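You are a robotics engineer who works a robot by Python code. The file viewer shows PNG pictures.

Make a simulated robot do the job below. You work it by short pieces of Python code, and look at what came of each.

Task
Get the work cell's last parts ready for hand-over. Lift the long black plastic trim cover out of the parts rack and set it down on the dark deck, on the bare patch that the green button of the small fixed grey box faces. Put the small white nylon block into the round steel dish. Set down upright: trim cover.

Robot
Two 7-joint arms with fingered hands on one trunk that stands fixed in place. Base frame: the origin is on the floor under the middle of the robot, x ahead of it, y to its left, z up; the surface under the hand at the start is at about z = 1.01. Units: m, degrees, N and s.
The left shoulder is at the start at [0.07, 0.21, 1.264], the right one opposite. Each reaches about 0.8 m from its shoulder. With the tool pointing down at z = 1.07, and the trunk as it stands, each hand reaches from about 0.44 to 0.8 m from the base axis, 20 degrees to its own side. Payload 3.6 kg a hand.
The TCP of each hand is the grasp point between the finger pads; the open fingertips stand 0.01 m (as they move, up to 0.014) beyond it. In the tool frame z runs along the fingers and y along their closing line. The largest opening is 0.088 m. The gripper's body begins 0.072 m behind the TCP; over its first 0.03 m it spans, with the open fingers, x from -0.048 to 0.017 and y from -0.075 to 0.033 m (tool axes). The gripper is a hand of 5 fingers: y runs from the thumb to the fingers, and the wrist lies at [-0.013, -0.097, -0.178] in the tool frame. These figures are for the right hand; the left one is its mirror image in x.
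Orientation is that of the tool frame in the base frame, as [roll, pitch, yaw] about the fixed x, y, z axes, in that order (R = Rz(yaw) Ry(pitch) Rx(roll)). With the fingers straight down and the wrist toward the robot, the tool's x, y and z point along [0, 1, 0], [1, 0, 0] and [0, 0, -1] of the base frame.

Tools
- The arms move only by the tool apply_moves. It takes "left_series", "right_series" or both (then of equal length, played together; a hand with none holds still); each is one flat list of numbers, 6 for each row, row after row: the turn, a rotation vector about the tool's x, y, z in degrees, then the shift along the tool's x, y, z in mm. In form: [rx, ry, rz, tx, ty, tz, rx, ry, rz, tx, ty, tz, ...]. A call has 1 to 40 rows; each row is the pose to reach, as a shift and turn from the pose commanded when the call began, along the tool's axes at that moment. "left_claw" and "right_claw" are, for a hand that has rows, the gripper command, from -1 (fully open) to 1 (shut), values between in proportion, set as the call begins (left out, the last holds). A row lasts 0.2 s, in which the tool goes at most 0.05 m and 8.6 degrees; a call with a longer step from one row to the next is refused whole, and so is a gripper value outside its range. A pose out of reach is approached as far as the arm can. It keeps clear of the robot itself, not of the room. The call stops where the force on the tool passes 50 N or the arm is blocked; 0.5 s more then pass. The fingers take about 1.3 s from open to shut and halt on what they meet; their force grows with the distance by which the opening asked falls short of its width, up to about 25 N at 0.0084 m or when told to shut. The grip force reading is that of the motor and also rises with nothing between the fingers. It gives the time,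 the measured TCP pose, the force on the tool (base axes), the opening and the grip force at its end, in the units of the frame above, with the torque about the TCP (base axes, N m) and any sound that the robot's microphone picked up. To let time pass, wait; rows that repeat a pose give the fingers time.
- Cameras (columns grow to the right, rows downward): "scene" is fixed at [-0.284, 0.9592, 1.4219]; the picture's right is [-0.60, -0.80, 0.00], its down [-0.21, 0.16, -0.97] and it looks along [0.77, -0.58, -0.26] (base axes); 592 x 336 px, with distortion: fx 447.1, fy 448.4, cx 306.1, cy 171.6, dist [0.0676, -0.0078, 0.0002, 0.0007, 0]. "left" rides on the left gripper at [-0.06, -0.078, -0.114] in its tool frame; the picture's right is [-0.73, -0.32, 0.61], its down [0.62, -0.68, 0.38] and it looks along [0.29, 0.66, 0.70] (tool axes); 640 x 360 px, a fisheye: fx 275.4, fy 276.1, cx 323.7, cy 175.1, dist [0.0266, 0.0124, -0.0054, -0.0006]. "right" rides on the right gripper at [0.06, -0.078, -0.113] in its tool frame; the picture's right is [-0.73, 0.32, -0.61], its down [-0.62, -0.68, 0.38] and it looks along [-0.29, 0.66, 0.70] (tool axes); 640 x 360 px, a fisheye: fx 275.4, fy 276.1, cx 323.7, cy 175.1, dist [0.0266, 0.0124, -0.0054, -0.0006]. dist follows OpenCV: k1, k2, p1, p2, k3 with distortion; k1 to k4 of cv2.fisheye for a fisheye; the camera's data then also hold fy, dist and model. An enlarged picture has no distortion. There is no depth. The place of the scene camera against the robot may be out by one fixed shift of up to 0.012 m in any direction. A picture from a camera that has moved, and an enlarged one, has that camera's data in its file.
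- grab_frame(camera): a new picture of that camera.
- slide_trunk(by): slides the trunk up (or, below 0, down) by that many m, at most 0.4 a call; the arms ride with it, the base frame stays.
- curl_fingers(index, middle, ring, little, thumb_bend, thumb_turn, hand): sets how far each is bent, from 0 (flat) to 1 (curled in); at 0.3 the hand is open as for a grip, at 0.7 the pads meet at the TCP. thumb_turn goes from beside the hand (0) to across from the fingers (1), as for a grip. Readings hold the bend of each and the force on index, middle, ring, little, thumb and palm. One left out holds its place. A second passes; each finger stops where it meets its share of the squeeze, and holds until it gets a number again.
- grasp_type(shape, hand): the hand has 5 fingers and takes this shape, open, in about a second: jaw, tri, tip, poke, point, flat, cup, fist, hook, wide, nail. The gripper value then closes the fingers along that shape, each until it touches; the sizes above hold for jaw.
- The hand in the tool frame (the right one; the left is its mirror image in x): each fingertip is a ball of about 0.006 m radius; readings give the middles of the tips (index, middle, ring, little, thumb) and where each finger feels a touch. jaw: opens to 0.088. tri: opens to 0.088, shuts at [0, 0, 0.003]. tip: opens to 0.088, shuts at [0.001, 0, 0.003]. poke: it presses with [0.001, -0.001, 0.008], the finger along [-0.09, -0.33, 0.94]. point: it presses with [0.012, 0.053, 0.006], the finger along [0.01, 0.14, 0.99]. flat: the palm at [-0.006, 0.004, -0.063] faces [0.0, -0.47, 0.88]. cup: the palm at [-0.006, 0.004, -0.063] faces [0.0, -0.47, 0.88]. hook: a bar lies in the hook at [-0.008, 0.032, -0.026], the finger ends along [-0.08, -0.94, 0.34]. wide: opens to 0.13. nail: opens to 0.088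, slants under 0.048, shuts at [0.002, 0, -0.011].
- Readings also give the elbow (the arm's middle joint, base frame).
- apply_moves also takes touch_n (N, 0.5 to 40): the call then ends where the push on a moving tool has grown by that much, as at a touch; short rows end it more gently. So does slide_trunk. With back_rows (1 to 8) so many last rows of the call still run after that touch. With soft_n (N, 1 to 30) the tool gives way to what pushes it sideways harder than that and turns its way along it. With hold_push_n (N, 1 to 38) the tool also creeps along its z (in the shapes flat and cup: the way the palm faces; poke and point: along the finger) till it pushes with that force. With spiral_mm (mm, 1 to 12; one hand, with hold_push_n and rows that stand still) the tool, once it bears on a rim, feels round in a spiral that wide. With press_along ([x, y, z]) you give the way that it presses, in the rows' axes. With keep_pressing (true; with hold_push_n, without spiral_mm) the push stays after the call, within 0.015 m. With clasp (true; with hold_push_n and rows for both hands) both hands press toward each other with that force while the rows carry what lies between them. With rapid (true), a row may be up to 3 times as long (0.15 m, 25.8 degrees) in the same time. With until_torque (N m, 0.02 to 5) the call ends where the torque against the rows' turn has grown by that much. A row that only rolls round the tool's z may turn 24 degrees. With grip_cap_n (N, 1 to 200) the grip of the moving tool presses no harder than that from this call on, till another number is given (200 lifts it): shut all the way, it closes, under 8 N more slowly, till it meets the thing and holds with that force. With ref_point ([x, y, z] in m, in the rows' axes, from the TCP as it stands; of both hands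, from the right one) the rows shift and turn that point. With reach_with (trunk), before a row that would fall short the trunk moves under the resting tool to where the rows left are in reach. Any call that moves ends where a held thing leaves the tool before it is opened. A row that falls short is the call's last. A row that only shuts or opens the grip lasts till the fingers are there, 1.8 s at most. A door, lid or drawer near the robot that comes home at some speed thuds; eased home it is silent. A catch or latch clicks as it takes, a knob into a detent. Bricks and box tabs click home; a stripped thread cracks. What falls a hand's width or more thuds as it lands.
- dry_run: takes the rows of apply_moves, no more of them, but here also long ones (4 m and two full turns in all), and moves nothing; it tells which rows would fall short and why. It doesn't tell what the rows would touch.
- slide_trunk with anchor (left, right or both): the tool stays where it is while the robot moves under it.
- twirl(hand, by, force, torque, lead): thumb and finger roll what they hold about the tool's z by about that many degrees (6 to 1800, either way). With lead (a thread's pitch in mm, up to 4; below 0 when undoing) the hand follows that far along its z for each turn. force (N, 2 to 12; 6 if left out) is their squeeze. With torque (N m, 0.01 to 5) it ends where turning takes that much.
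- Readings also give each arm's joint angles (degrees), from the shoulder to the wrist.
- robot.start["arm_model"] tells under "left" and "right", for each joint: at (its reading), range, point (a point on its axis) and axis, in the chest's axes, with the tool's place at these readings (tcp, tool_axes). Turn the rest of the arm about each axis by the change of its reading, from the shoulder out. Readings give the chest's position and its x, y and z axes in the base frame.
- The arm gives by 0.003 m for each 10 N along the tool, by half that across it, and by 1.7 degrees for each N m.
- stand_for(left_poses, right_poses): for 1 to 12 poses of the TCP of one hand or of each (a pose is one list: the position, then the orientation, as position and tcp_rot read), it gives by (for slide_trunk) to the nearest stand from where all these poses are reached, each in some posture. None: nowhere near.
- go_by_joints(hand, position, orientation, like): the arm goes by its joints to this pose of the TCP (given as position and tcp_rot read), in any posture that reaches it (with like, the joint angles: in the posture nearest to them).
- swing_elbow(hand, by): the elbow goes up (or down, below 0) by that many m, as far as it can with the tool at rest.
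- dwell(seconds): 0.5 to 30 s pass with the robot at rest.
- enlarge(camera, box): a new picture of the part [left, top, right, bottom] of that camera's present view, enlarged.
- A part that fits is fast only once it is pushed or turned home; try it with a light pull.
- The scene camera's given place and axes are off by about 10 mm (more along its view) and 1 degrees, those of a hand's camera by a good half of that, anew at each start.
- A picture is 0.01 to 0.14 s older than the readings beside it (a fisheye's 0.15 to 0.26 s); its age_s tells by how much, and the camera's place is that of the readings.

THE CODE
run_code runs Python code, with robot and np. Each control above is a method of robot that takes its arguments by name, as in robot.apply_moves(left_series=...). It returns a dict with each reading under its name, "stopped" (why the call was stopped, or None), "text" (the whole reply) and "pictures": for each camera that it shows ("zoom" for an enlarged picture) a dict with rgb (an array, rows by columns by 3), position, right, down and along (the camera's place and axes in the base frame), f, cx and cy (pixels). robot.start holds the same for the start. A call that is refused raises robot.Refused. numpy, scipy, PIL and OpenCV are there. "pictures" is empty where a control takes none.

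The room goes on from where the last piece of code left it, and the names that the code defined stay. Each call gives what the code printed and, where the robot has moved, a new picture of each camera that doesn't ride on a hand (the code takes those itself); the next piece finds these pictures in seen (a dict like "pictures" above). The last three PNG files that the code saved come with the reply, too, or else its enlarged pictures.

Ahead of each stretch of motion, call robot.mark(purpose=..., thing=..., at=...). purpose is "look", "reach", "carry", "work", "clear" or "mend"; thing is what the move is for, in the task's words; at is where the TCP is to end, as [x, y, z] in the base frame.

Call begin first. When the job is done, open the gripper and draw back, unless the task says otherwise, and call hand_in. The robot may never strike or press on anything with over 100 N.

Request:
begin()

```text
The code runs in /workdir/runs/start0.
clock: 0.0
left_position: [0.3432, 0.4097, 1.2988]
left_tcp_rot: [-180.0, 0.0, 90.1]
left_force: [-0.2, -0.3, -0.6]
left_moment: [0.01, -0.03, 0.02]
left_finger_gap: 0.0875
left_finger_force: 0.1
left_shape: jaw
left_bend: [0.3, 0.3, 0.3, 0.3, 0.3, 0.97]
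left_finger forces: [0.0, 0.0, 0.0, 0.0, 0.0, 0.1]
left_fingertips: [[-0.0049, 0.0487, 0.0014], [0.0094, 0.0502, 0.0031], [0.023, 0.0495, 0.0002], [0.0356, 0.0482, -0.0156], [-0.0003, -0.0495, 0.001]]
left_joint angles: [50.0, 119.9, -20.1, 120.6, 113.4, -71.6, 18.0]
left_elbow: [-0.0279, 0.4821, 1.3785]
right_position: [0.4725, 0.031, 1.3477]
right_tcp_rot: [-179.9, 0.0, 90.0]
right_force: [-0.2, 0.2, 0.0]
right_moment: [0.02, 0.02, 0.01]
right_finger_gap: 0.0877
right_finger_force: 0.0
right_shape: jaw
right_bend: [0.3, 0.3, 0.3, 0.3, 0.3, 0.97]
right_finger forces: [0.0, 0.1, 0.0, 0.0, 0.1, 0.0]
right_fingertips: [[0.005, 0.0486, 0.0021], [-0.0091, 0.0503, 0.0028], [-0.0228, 0.05, -0.0001], [-0.0361, 0.0487, -0.016], [-0.0001, -0.0498, 0.0013]]
right_joint angles: [150.3, 10.5, -114.9, 91.0, -66.0, 70.9, -108.7]
right_elbow: [0.2295, -0.2415, 1.5239]
trunk travel left (down, up): [-0.8, 0.14]
chest position: [0.0017, 0.0021, 1.2641]
chest axes: [[1.0, 0.0004, -0.0015], [-0.0004, 1.0, -0.0015], [0.0015, 0.0015, 1.0]]
at 0 s; pictures: scene
```

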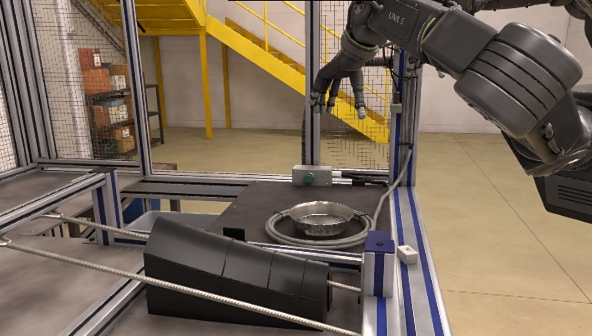

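```python
from PIL import Image
import cv2, json
print(robot.start.keys())
def save(p,name,scale=1):
    im=Image.fromarray(p['rgb'].astype('uint8'))
    if scale!=1: im=im.resize((int(im.width*scale),int(im.height*scale)),Image.LANCZOS)
    im.save(name)
P={}
for c in ['scene','left','right']:
    r=robot.grab_frame(camera=c)
    p=r['pictures'][c]; P[c+'0']=p
    print(c,{k:v for k,v in p.items() if k!='rgb'})
    save(p,c+'0.png',2)
print(robot.start['arm_model'])
```

```text
dict_keys(['stopped', 'text', 'clock', 'left_position', 'left_tcp_rot', 'left_force', 'left_moment', 'left_finger_gap', 'left_finger_force', 'left_shape', 'left_bend', 'left_finger forces', 'left_fingertips', 'left_joint angles', 'left_elbow', 'right_position', 'right_tcp_rot', 'right_force', 'right_moment', 'right_finger_gap', 'right_finger_force', 'right_shape', 'right_bend', 'right_finger forces', 'right_fingertips', 'right_joint angles', 'right_elbow', 'trunk travel left (down, up)', 'chest position', 'chest axes', 'pictures', 'arm_model'])
scene {'position': array([-0.284 ,  0.9592,  1.4219]), 'right': array([-0.6024, -0.7982,  0.    ]), 'down': array([-0.2082,  0.1571, -0.9654]), 'along': array([ 0.7705, -0.5816, -0.2608]), 'f': 447.1, 'cx': 306.1, 'cy': 171.6, 'fy': 448.4, 'dist': array([ 0.0676, -0.0078,  0.0002,  0.0007,  0.    ]), 'model': 'radial', 'age_s': 0.027}
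left {'position': array([0.265 , 0.3496, 1.4139]), 'right': array([-0.3239, -0.7259, -0.6067]), 'down': array([-0.6821,  0.6236, -0.3819]), 'along': array([ 0.6556,  0.2902, -0.6972]), 'f': 275.4, 'cx': 323.7, 'cy': 175.1, 'fy': 276.1, 'dist': array([ 0.0266,  0.0124, -0.0054, -0.0006]), 'model': 'fisheye', 'age_s': 0.22}
right {'position': array([0.3951, 0.0909, 1.46  ]), 'right': array([ 0.3254, -0.7254,  0.6066]), 'down': array([-0.6818, -0.6244, -0.381 ]), 'along': array([ 0.6551, -0.2896, -0.6978]), 'f': 275.4, 'cx': 323.7, 'cy': 175.1, 'fy': 276.1, 'dist': array([ 0.0266,  0.0124, -0.0054, -0.0006]), 'model': 'fisheye', 'age_s': 0.208}
{'left': {'at': [49.99, 119.91, -20.11, 120.6, 113.36, -71.58, 18.05], 'range': [[-66.0, 170.0], [-23.0, 147.0], [-147.0, 147.0], [2.0, 144.0], [-164.0, 164.0], [-81.0, 81.0], [-172.0, 172.0]], 'point': [[0.0681, 0.1404, 0.0005], [0.0681, 0.2083, 0.0006], [0.0329, 0.2881, 0.0301], [-0.025, 0.4791, 0.1146], [0.0625, 0.4759, 0.1577], [0.2428, 0.4176, 0.2155], [0.276, 0.4178, 0.1716]], 'axis': [[0.0, -1.0, -0.0015], [0.6417, -0.0012, 0.7669], [0.3825, -0.8663, -0.3214], [0.4037, 0.4695, -0.7853], [-0.9101, 0.2942, -0.2919], [-0.2463, -0.9504, -0.19], [-0.6038, -0.0029, 0.7971]], 'slides': [False, False, False, False, False, False, False], 'tcp': [0.3401, 0.4056, 0.0378], 'tool_axes': [[-0.0007, 1.0, 0.0031], [1.0, 0.0007, 0.0025], [0.0025, 0.0031, -1.0]]}, 'right': {'at': [150.34, 10.46, -114.86, 90.97, -66.03, 70.85, -108.66], 'range': [[-66.0, 170.0], [-23.0, 147.0], [-147.0, 147.0], [2.0, 144.0], [-164.0, 164.0], [-81.0, 81.0], [-172.0, 172.0]], 'point': [[0.0681, -0.1443, 0.0], [0.0681, -0.2122, -0.0001], [0.1128, -0.2291, 0.0786], [0.23, -0.2424, 0.2604], [0.2853, -0.1638, 0.278], [0.3721, 0.0135, 0.2627], [0.4053, 0.0136, 0.2189]],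 'axis': [[0.0, -1.0, -0.0015], [0.8697, 0.0008, -0.4936], [0.4854, -0.1829, 0.855], [-0.7514, 0.4126, 0.5149], [0.4386, 0.8953, -0.0773], [-0.7556, 0.3209, -0.571], [0.6034, 0.0019, -0.7974]], 'slides': [False, False, False, False, False, False, False], 'tcp': [0.4694, 0.0265, 0.0851], 'tool_axes': [[-0.0003, 1.0, 0.0021], [1.0, 0.0003, 0.002], [0.002, 0.0021, -1.0]]}}
at 0 s; pictures: scene0.png, left0.png, right0.png
```

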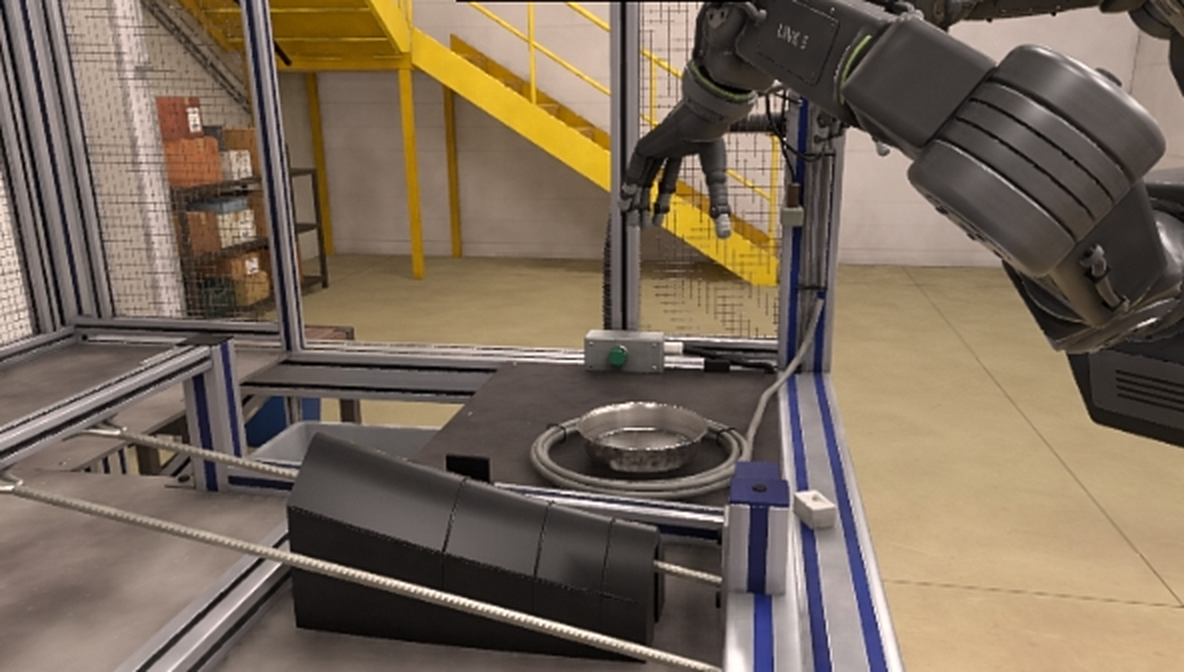

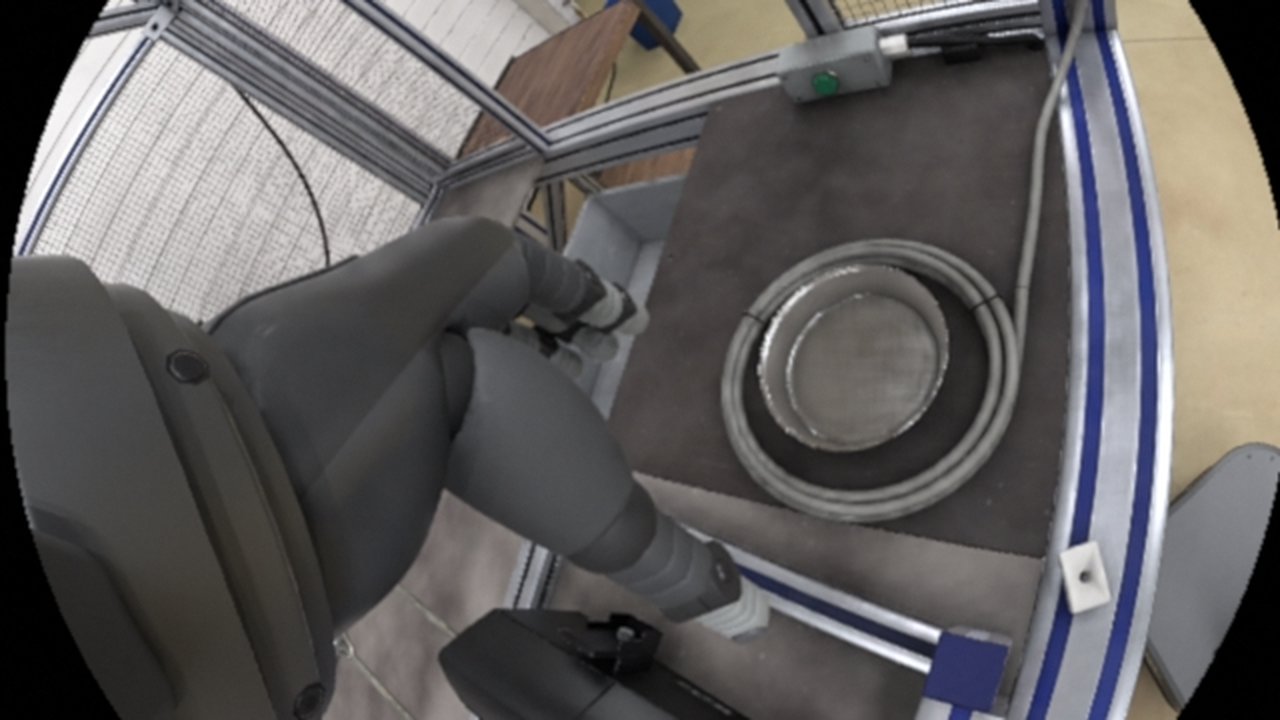

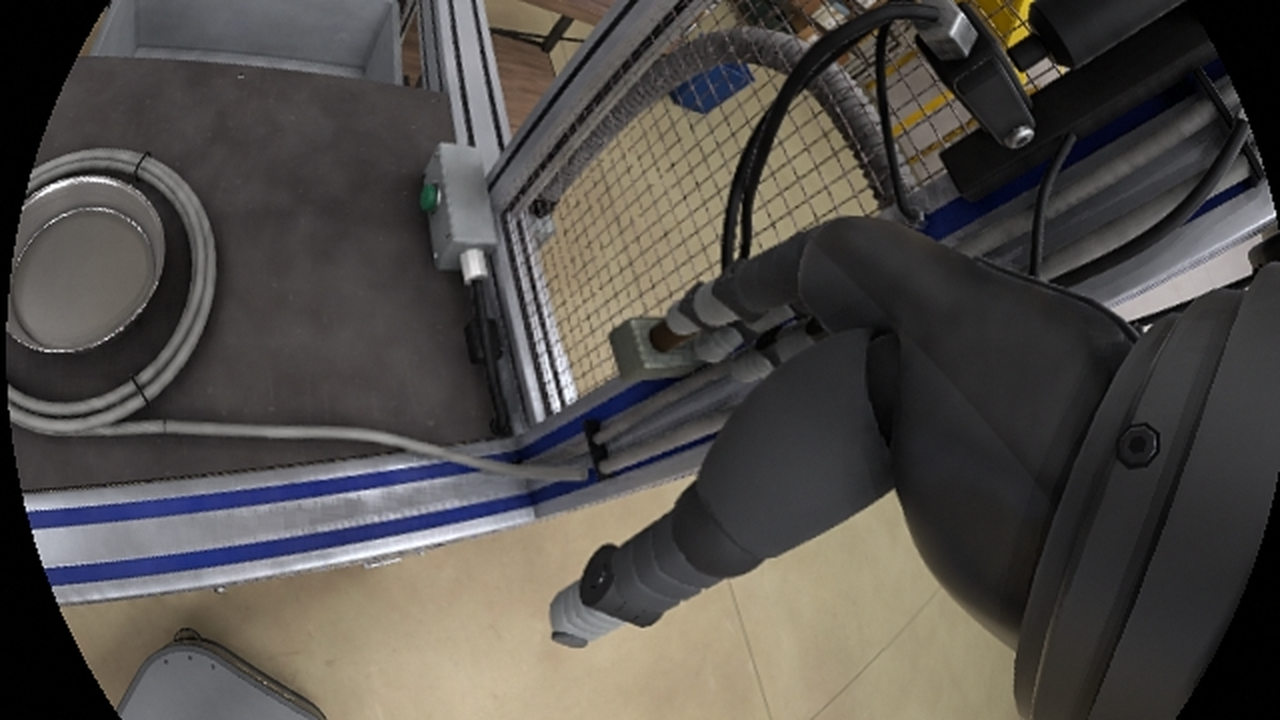

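```python
def ray(p,u,v):
    K=np.array([[p['f'],0,p['cx']],[0,p.get('fy',p['f']),p['cy']],[0,0,1.]])
    pt=np.array([[[u,v]]],float)
    if p.get('model')=='fisheye':
        x,y=cv2.fisheye.undistortPoints(pt,K,np.array(p['dist'],float))[0,0]
    elif p.get('dist') is not None:
        x,y=cv2.undistortPoints(pt,K,np.array(p['dist'],float))[0,0]
    else:
        x,y=(u-p['cx'])/p['f'],(v-p['cy'])/p.get('fy',p['f'])
    d=x*np.array(p['right'])+y*np.array(p['down'])+np.array(p['along'])
    return np.array(p['position'],float),d/np.linalg.norm(d)
def proj(p,X):
    X=np.atleast_2d(np.array(X,float))-p['position']
    Xc=np.stack([X@p['right'],X@p['down'],X@p['along']],1)
    K=np.array([[p['f'],0,p['cx']],[0,p.get('fy',p['f']),p['cy']],[0,0,1.]])
    if p.get('model')=='fisheye':
        r=np.hypot(Xc[:,0],Xc[:,1]); th=np.arctan2(r,Xc[:,2]); k=p['dist']
        td=th*(1+k[0]*th**2+k[1]*th**4+k[2]*th**6+k[3]*th**8)
        return np.stack([K[0,0]*td*Xc[:,0]/r+K[0,2],K[1,1]*td*Xc[:,1]/r+K[1,2]],1)
    d=np.array(p['dist'],float) if p.get('dist') is not None else np.zeros(5)
    return cv2.projectPoints(Xc,np.zeros(3),np.zeros(3),K,d)[0][:,0]
def onz(p,u,v,z):
    o,d=ray(p,u,v); return o+d*(z-o[2])/d[2]
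def tri(*obs):
    A=np.zeros((3,3));b=np.zeros(3);R=[]
    for p,u,v in obs:
        o,d=ray(p,u,v);M=np.eye(3)-np.outer(d,d);A+=M;b+=M@o;R.append((o,M))
    X=np.linalg.solve(A,b)
    return X.round(4),[round(float(np.linalg.norm(M@(X-o))),4) for o,M in R]
np.set_printoptions(precision=4,suppress=True)
for n,box in [('zc',[130,200,370,335]),('zb',[350,215,450,285]),('zd',[230,150,410,255])]:
    r=robot.enlarge(camera='scene',box=box); p=r['pictures']['zoom']; P[n]=p
    print(n,p['rgb'].shape,{k:v for k,v in p.items() if k!='rgb'}); save(p,n+'.png')
S,L,R_=P['scene0'],P['left0'],P['right0']
print('button',tri((S,309,177.5),(L,412.5,42),(R_,214.5,98.5)))
print('button',tri((L,412.5,42),(R_,214.5,98.5)))
print('block hole',tri((S,408,249.5),(L,542.5,287.5)))
```

```text
zc (335, 592, 3) {'position': array([-0.284 ,  0.9592,  1.4219]), 'right': array([-0.6024, -0.7982,  0.    ]), 'down': array([-0.2082,  0.1571, -0.9654]), 'along': array([ 0.7705, -0.5816, -0.2608]), 'f': 1111.0, 'cx': 433.4, 'cy': -68.1, 'age_s': 0.027}
zb (335, 592, 3) {'position': array([-0.284 ,  0.9592,  1.4219]), 'right': array([-0.6024, -0.7982,  0.    ]), 'down': array([-0.2082,  0.1571, -0.9654]), 'along': array([ 0.7705, -0.5816, -0.2608]), 'f': 2150.5, 'cx': -152.4, 'cy': -206.7, 'age_s': 0.027}
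zd (335, 592, 3) {'position': array([-0.284 ,  0.9592,  1.4219]), 'right': array([-0.6024, -0.7982,  0.    ]), 'down': array([-0.2082,  0.1571, -0.9654]), 'along': array([ 0.7705, -0.5816, -0.2608]), 'f': 1432.0, 'cx': 251.8, 'cy': 69.0, 'age_s': 0.027}
button (array([0.7289, 0.1893, 1.0585]), [0.0046, 0.008, 0.0069])
button (array([0.7449, 0.1904, 1.0435]), [0.0049, 0.0049])
block hole (array([0.2479, 0.313 , 1.0439]), [0.0049, 0.0049])
at 0 s; pictures: zc.png, zb.png, zd.png
```

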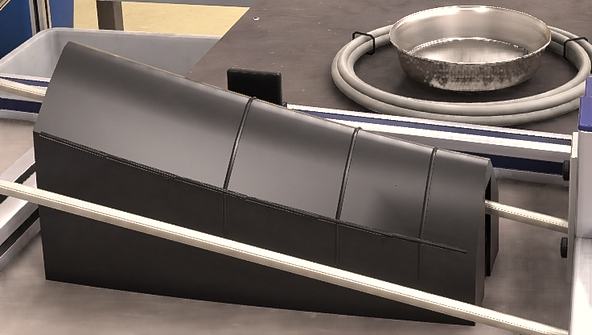

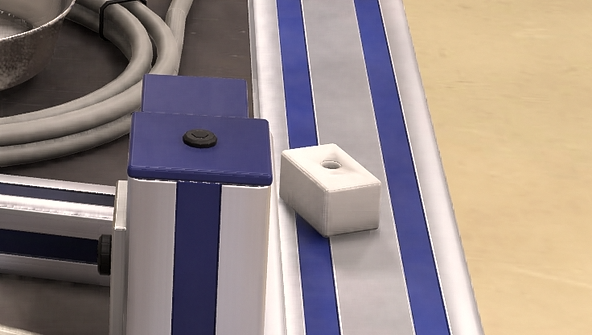

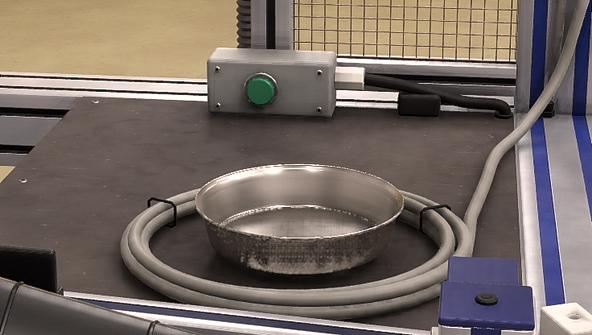

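```python
from PIL import ImageDraw
def ortho(p,z,x0=0.0,x1=1.0,y0=-0.1,y1=0.95,res=0.001,grid=0.1):
    # picture: up = +x, left = +y
    xs=np.arange(x1,x0,-res); ys=np.arange(y1,y0,-res)
    X,Y=np.meshgrid(xs,ys,indexing='ij')
    pts=np.stack([X.ravel(),Y.ravel(),np.full(X.size,z)],1)
    uv=proj(p,pts).reshape(X.shape+(2,)).astype('float32')
    front=((pts-p['position'])@p['along']).reshape(X.shape)>0.01
    uv[~front]=-10
    im=cv2.remap(p['rgb'].astype('uint8'),uv[...,0],uv[...,1],cv2.INTER_CUBIC)
    im=Image.fromarray(im);d=ImageDraw.Draw(im)
    for x in np.arange(np.ceil(x0/grid)*grid,x1,grid):
        r=(x1-x)/res;d.line([(0,r),(im.width,r)],fill=(0,255,255),width=1);d.text((2,r+1),'x%.2f'%x,fill=(255,255,0))
    for y in np.arange(np.ceil(y0/grid)*grid,y1,grid):
        c=(y1-y)/res;d.line([(c,0),(c,im.height)],fill=(0,255,255),width=1);d.text((c+2,2),'y%.2f'%y,fill=(255,255,0))
    return im
ortho(L,1.01).save('oL.png');ortho(R_,1.01).save('oR.png');ortho(S,1.01).save('oS.png')
```

```text
at 0 s; pictures: oL.png, oR.png, oS.png
```

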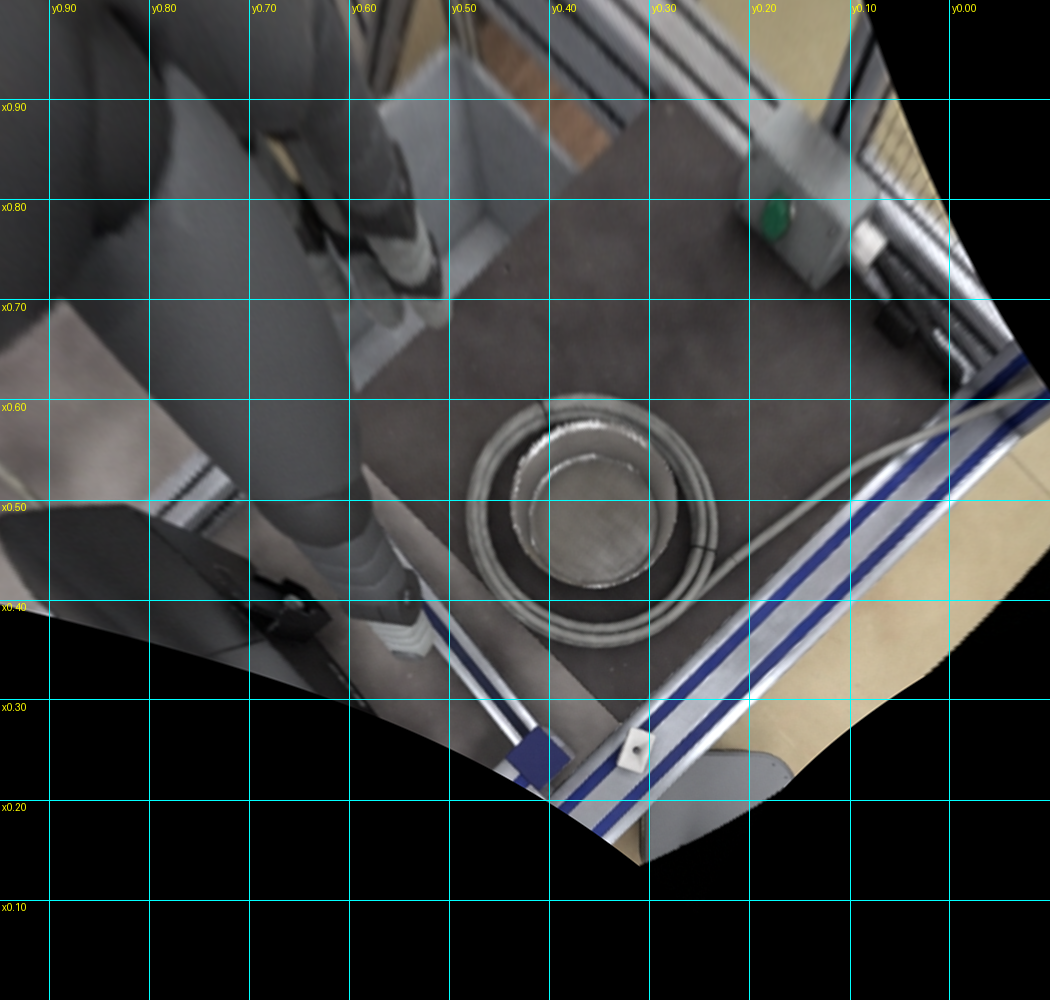

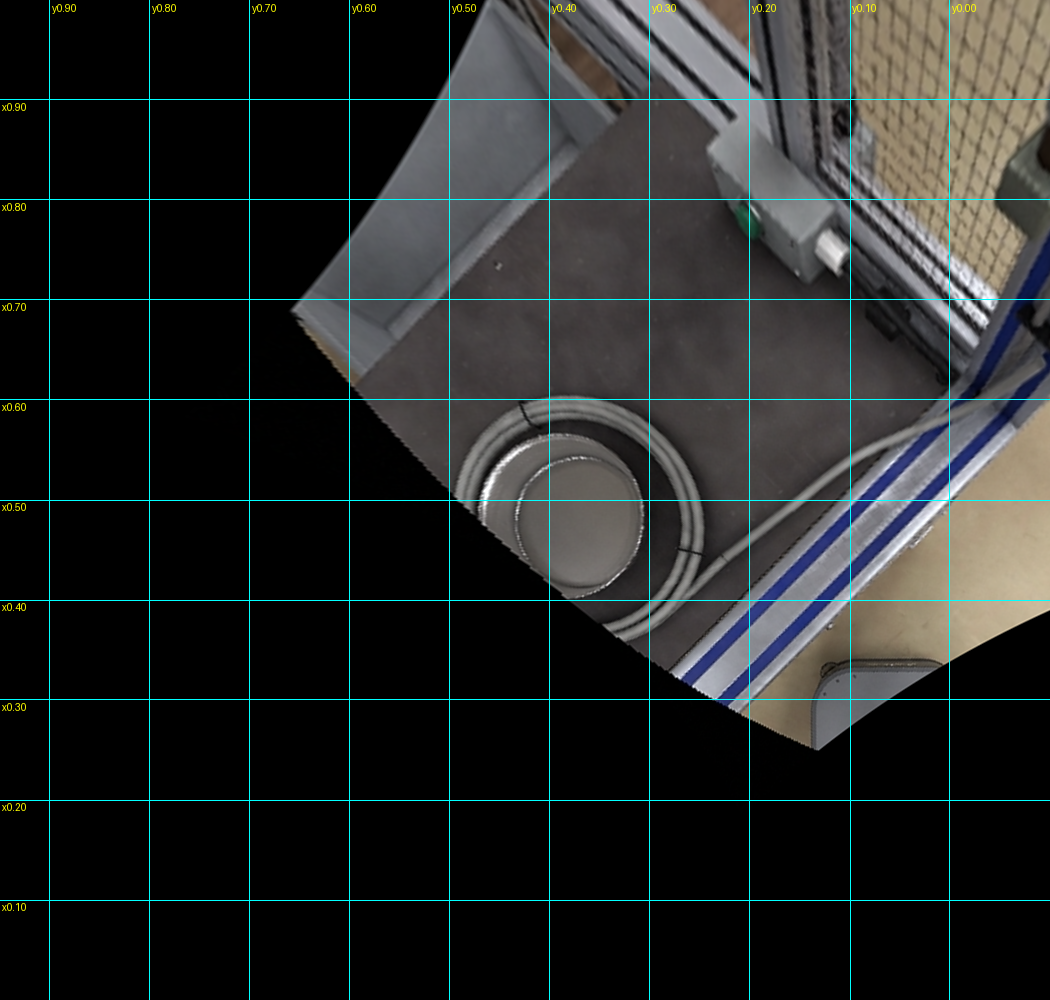

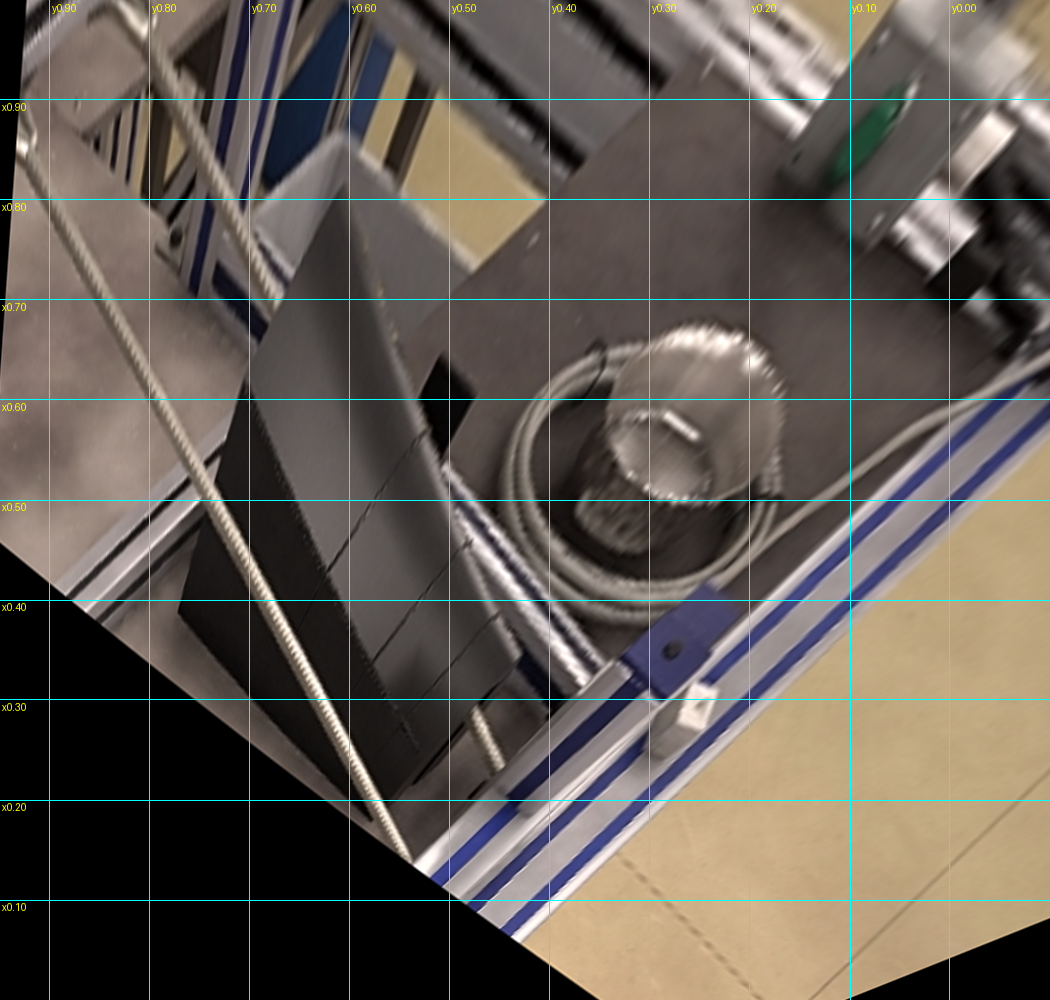

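```python
def zoom(cam,box,n,scale=2):
    r=robot.enlarge(camera=cam,box=box); p=r['pictures']['zoom']; P[n]=p
    print(n,p['rgb'].shape,{k:v for k,v in p.items() if k!='rgb'}); save(p,n+'.png',scale); return p
def bright(p,n,g=0.55,scale=2):
    a=(255*(p['rgb']/255.)**g).astype('uint8'); save({'rgb':a},n,scale)
a=zoom('left',[200,260,400,360],'zl1');bright(a,'zl1.png')
a=zoom('scene',[130,200,260,335],'zs1');bright(a,'zs1.png')
a=zoom('scene',[250,230,400,336],'zs2');bright(a,'zs2.png')
```

```text
zl1 (640, 640, 3) {'position': array([0.265 , 0.3496, 1.4139]), 'right': array([-0.3239, -0.7259, -0.6067]), 'down': array([-0.6821,  0.6236, -0.3819]), 'along': array([ 0.6556,  0.2902, -0.6972]), 'f': 716.1, 'cx': 403.0, 'cy': -94.3, 'age_s': 0.22}
zs1 (335, 592, 3) {'position': array([-0.284 ,  0.9592,  1.4219]), 'right': array([-0.6024, -0.7982,  0.    ]), 'down': array([-0.2082,  0.1571, -0.9654]), 'along': array([ 0.7705, -0.5816, -0.2608]), 'f': 1121.1, 'cx': 572.0, 'cy': -70.3, 'age_s': 0.027}
zs2 (335, 592, 3) {'position': array([-0.284 ,  0.9592,  1.4219]), 'right': array([-0.6024, -0.7982,  0.    ]), 'down': array([-0.2082,  0.1571, -0.9654]), 'along': array([ 0.7705, -0.5816, -0.2608]), 'f': 1432.0, 'cx': 235.8, 'cy': -185.7, 'age_s': 0.027}
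at 0 s; pictures: zl1.png, zs1.png, zs2.png
```

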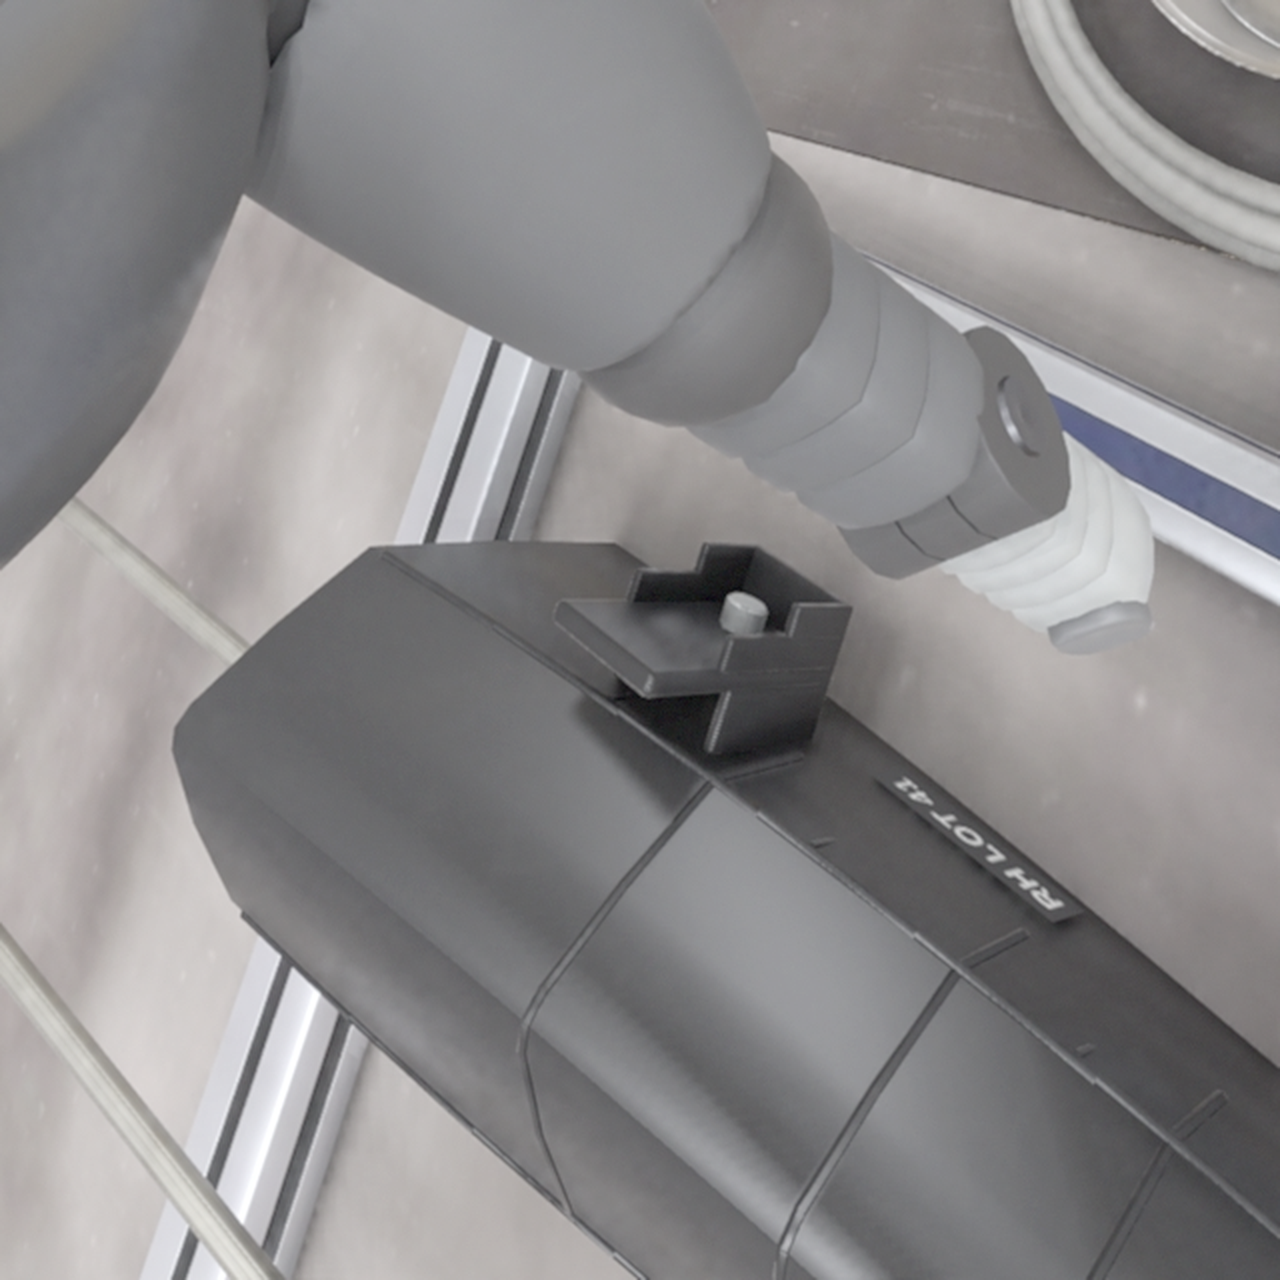

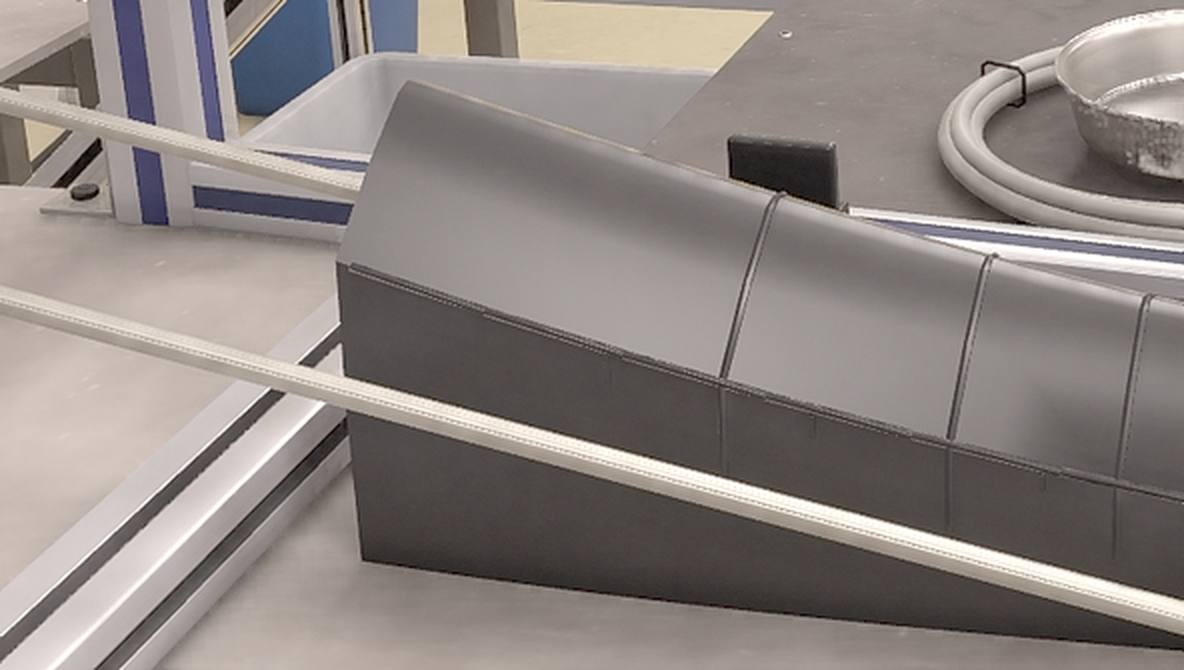

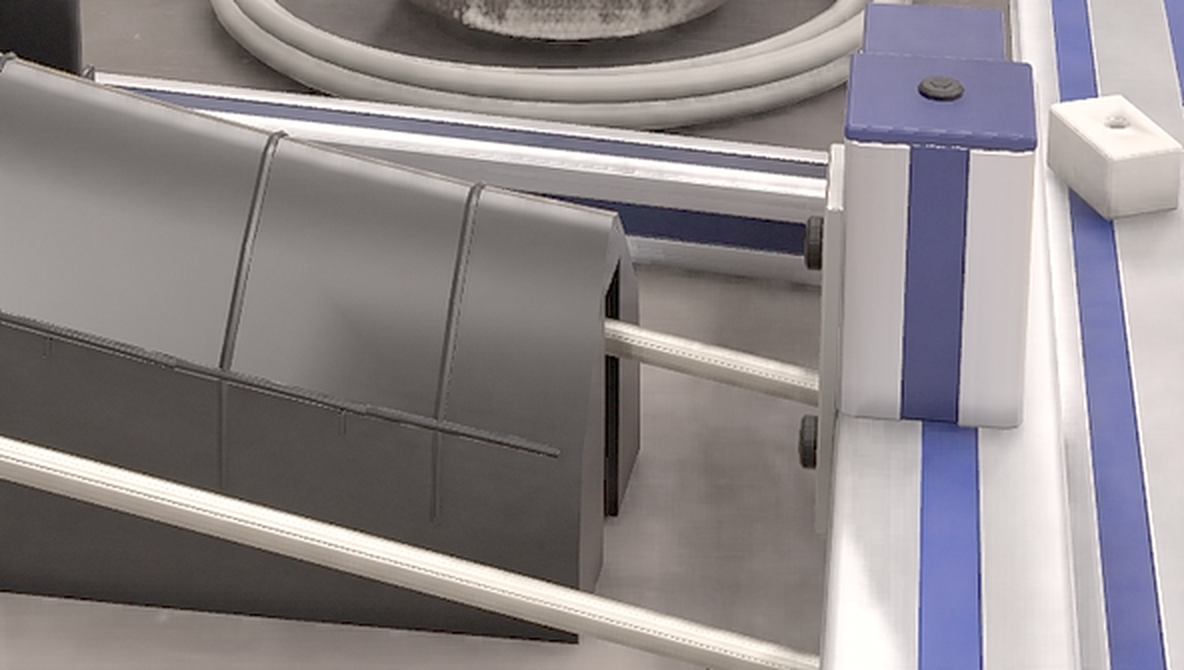

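```python
zl,z1,z2=P['zl1'],P['zs1'],P['zs2']
def T(a,pa,b,pb): return tri((a,pa[0]/2,pa[1]/2),(b,pb[0]/2,pb[1]/2))
for n,pa,pb in [('apex far',(408,81),(175,745)),('shoulder far',(338,262),(243,913)),('seam1 ridge',(780,193),(523,1030)),('seam1 sh',(723,378),(572,1215)),('seam2 ridge',(990,255),(780,1255)),('tab1',(730,139),(560,605)),('tab2',(833,144),(648,685))]:
    print(n,T(z1,pa,zl,pb))
```

```text
apex far (array([0.4011, 0.737 , 1.16  ]), [0.0045, 0.0045])
shoulder far (array([0.3704, 0.7727, 1.1177]), [0.0051, 0.0051])
seam1 ridge (array([0.3101, 0.6531, 1.1327]), [0.0025, 0.0025])
seam1 sh (array([0.28  , 0.69  , 1.0925]), [0.0028, 0.0028])
seam2 ridge (array([0.2588, 0.6081, 1.1186]), [0.0016, 0.0016])
tab1 (array([0.3892, 0.631 , 1.1195]), [0.0027, 0.0027])
tab2 (array([0.36  , 0.6064, 1.1215]), [0.0023, 0.0023])
at 0 s; pictures: none, as the robot has not moved
```

```python
a=zoom('left',[370,0,530,90],'zl2');bright(a,'zl2.png',0.8,1.6)
a=zoom('right',[170,40,290,230],'zr2');bright(a,'zr2.png',0.8,1.6)
a=zoom('scene',[280,150,400,215],'zs3');bright(a,'zs3.png',0.8,2)
```

```text
zl2 (640, 640, 3) {'position': array([0.265 , 0.3496, 1.4139]), 'right': array([-0.3239, -0.7259, -0.6067]), 'down': array([-0.6821,  0.6236, -0.3819]), 'along': array([ 0.6556,  0.2902, -0.6972]), 'f': 711.8, 'cx': -124.6, 'cy': 757.4, 'age_s': 0.22}
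zr2 (640, 640, 3) {'position': array([0.3951, 0.0909, 1.46  ]), 'right': array([ 0.3254, -0.7254,  0.6066]), 'down': array([-0.6818, -0.6244, -0.381 ]), 'along': array([ 0.6551, -0.2896, -0.6978]), 'f': 787.4, 'cx': 633.4, 'cy': 464.2, 'age_s': 0.208}
zs3 (335, 592, 3) {'position': array([-0.284 ,  0.9592,  1.4219]), 'right': array([-0.6024, -0.7982,  0.    ]), 'down': array([-0.2082,  0.1571, -0.9654]), 'along': array([ 0.7705, -0.5816, -0.2608]), 'f': 2211.4, 'cx': 129.1, 'cy': 113.7, 'age_s': 0.027}
at 0 s; pictures: zl2.png, zr2.png, zs3.png
```

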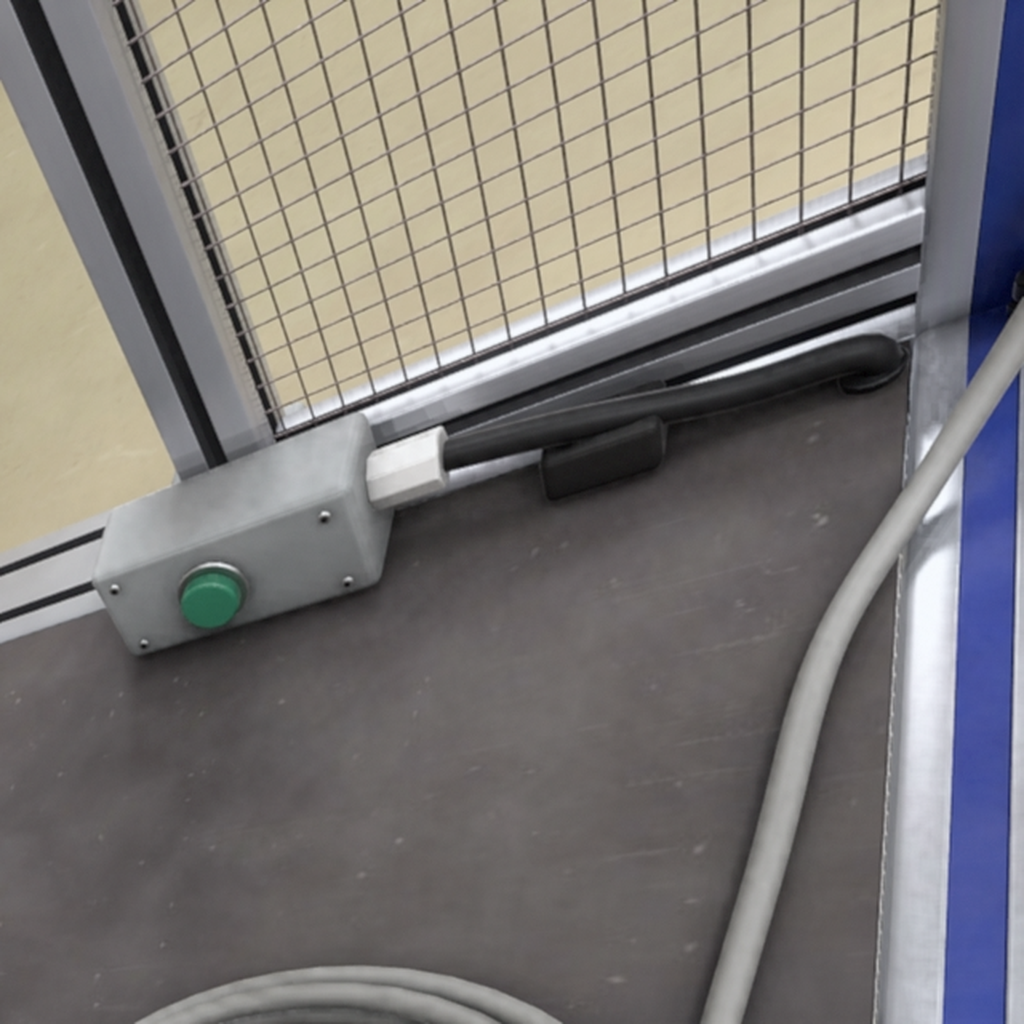

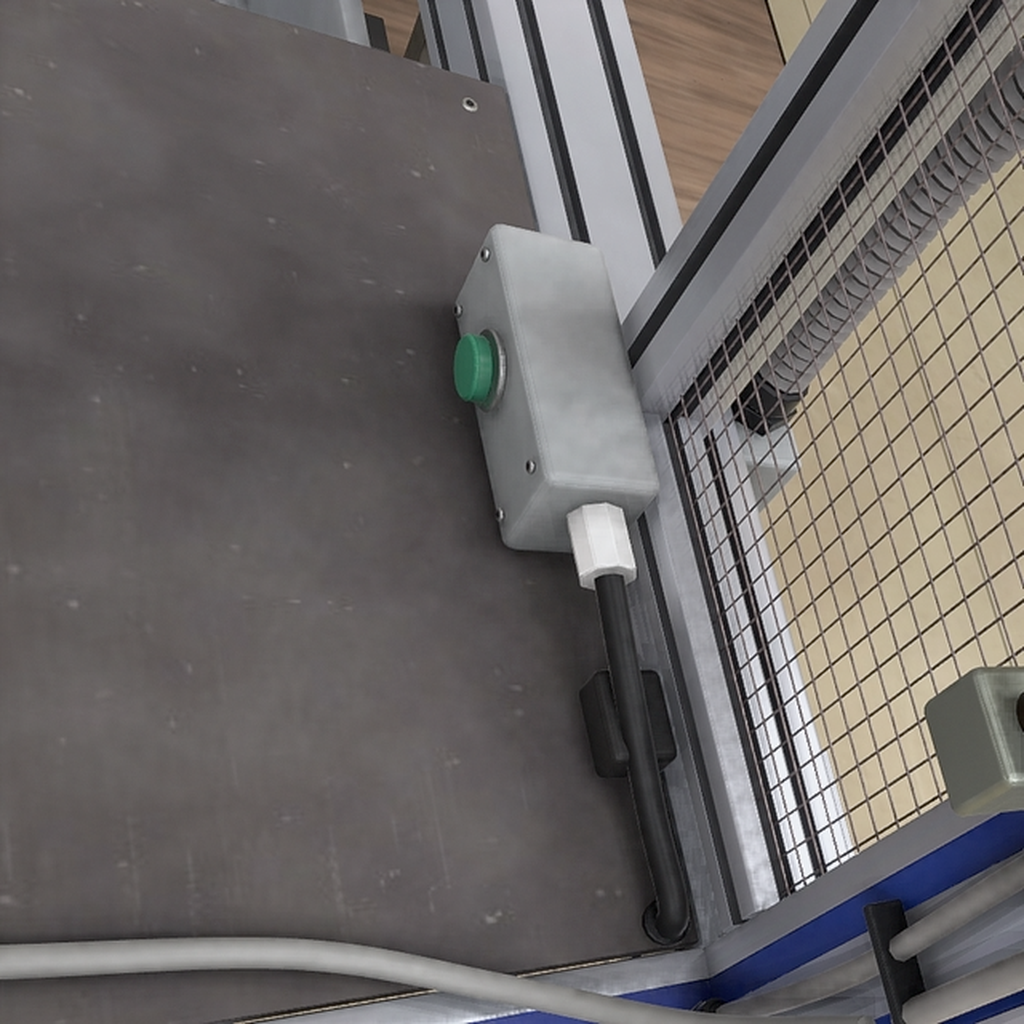

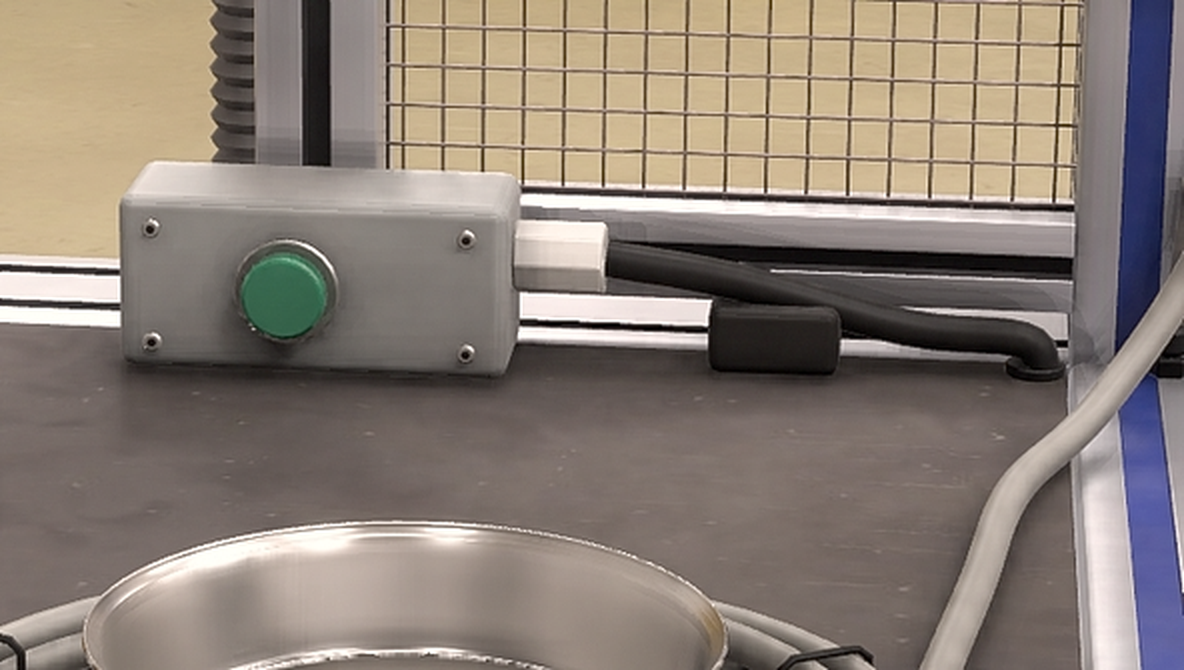

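```python
a=zoom('left',[450,250,590,360],'zl3');bright(a,'zl3.png',1,1.6)
a=zoom('scene',[295,60,395,130],'zs4');bright(a,'zs4.png',0.7,2)
a=zoom('left',[340,100,530,280],'zl4');bright(a,'zl4.png',0.9,1.6)
```

```text
zl3 (640, 640, 3) {'position': array([0.265 , 0.3496, 1.4139]), 'right': array([-0.3239, -0.7259, -0.6067]), 'down': array([-0.6821,  0.6236, -0.3819]), 'along': array([ 0.6556,  0.2902, -0.6972]), 'f': 346.4, 'cx': -103.1, 'cy': -103.1, 'age_s': 0.22}
zs4 (335, 592, 3) {'position': array([-0.284 ,  0.9592,  1.4219]), 'right': array([-0.6024, -0.7982,  0.    ]), 'down': array([-0.2082,  0.1571, -0.9654]), 'along': array([ 0.7705, -0.5816, -0.2608]), 'f': 2153.0, 'cx': 109.2, 'cy': 533.6, 'age_s': 0.027}
zl4 (640, 640, 3) {'position': array([0.265 , 0.3496, 1.4139]), 'right': array([-0.3239, -0.7259, -0.6067]), 'down': array([-0.6821,  0.6236, -0.3819]), 'along': array([ 0.6556,  0.2902, -0.6972]), 'f': 711.1, 'cx': -42.5, 'cy': 267.4, 'age_s': 0.22}
at 0 s; pictures: zl3.png, zs4.png, zl4.png
```

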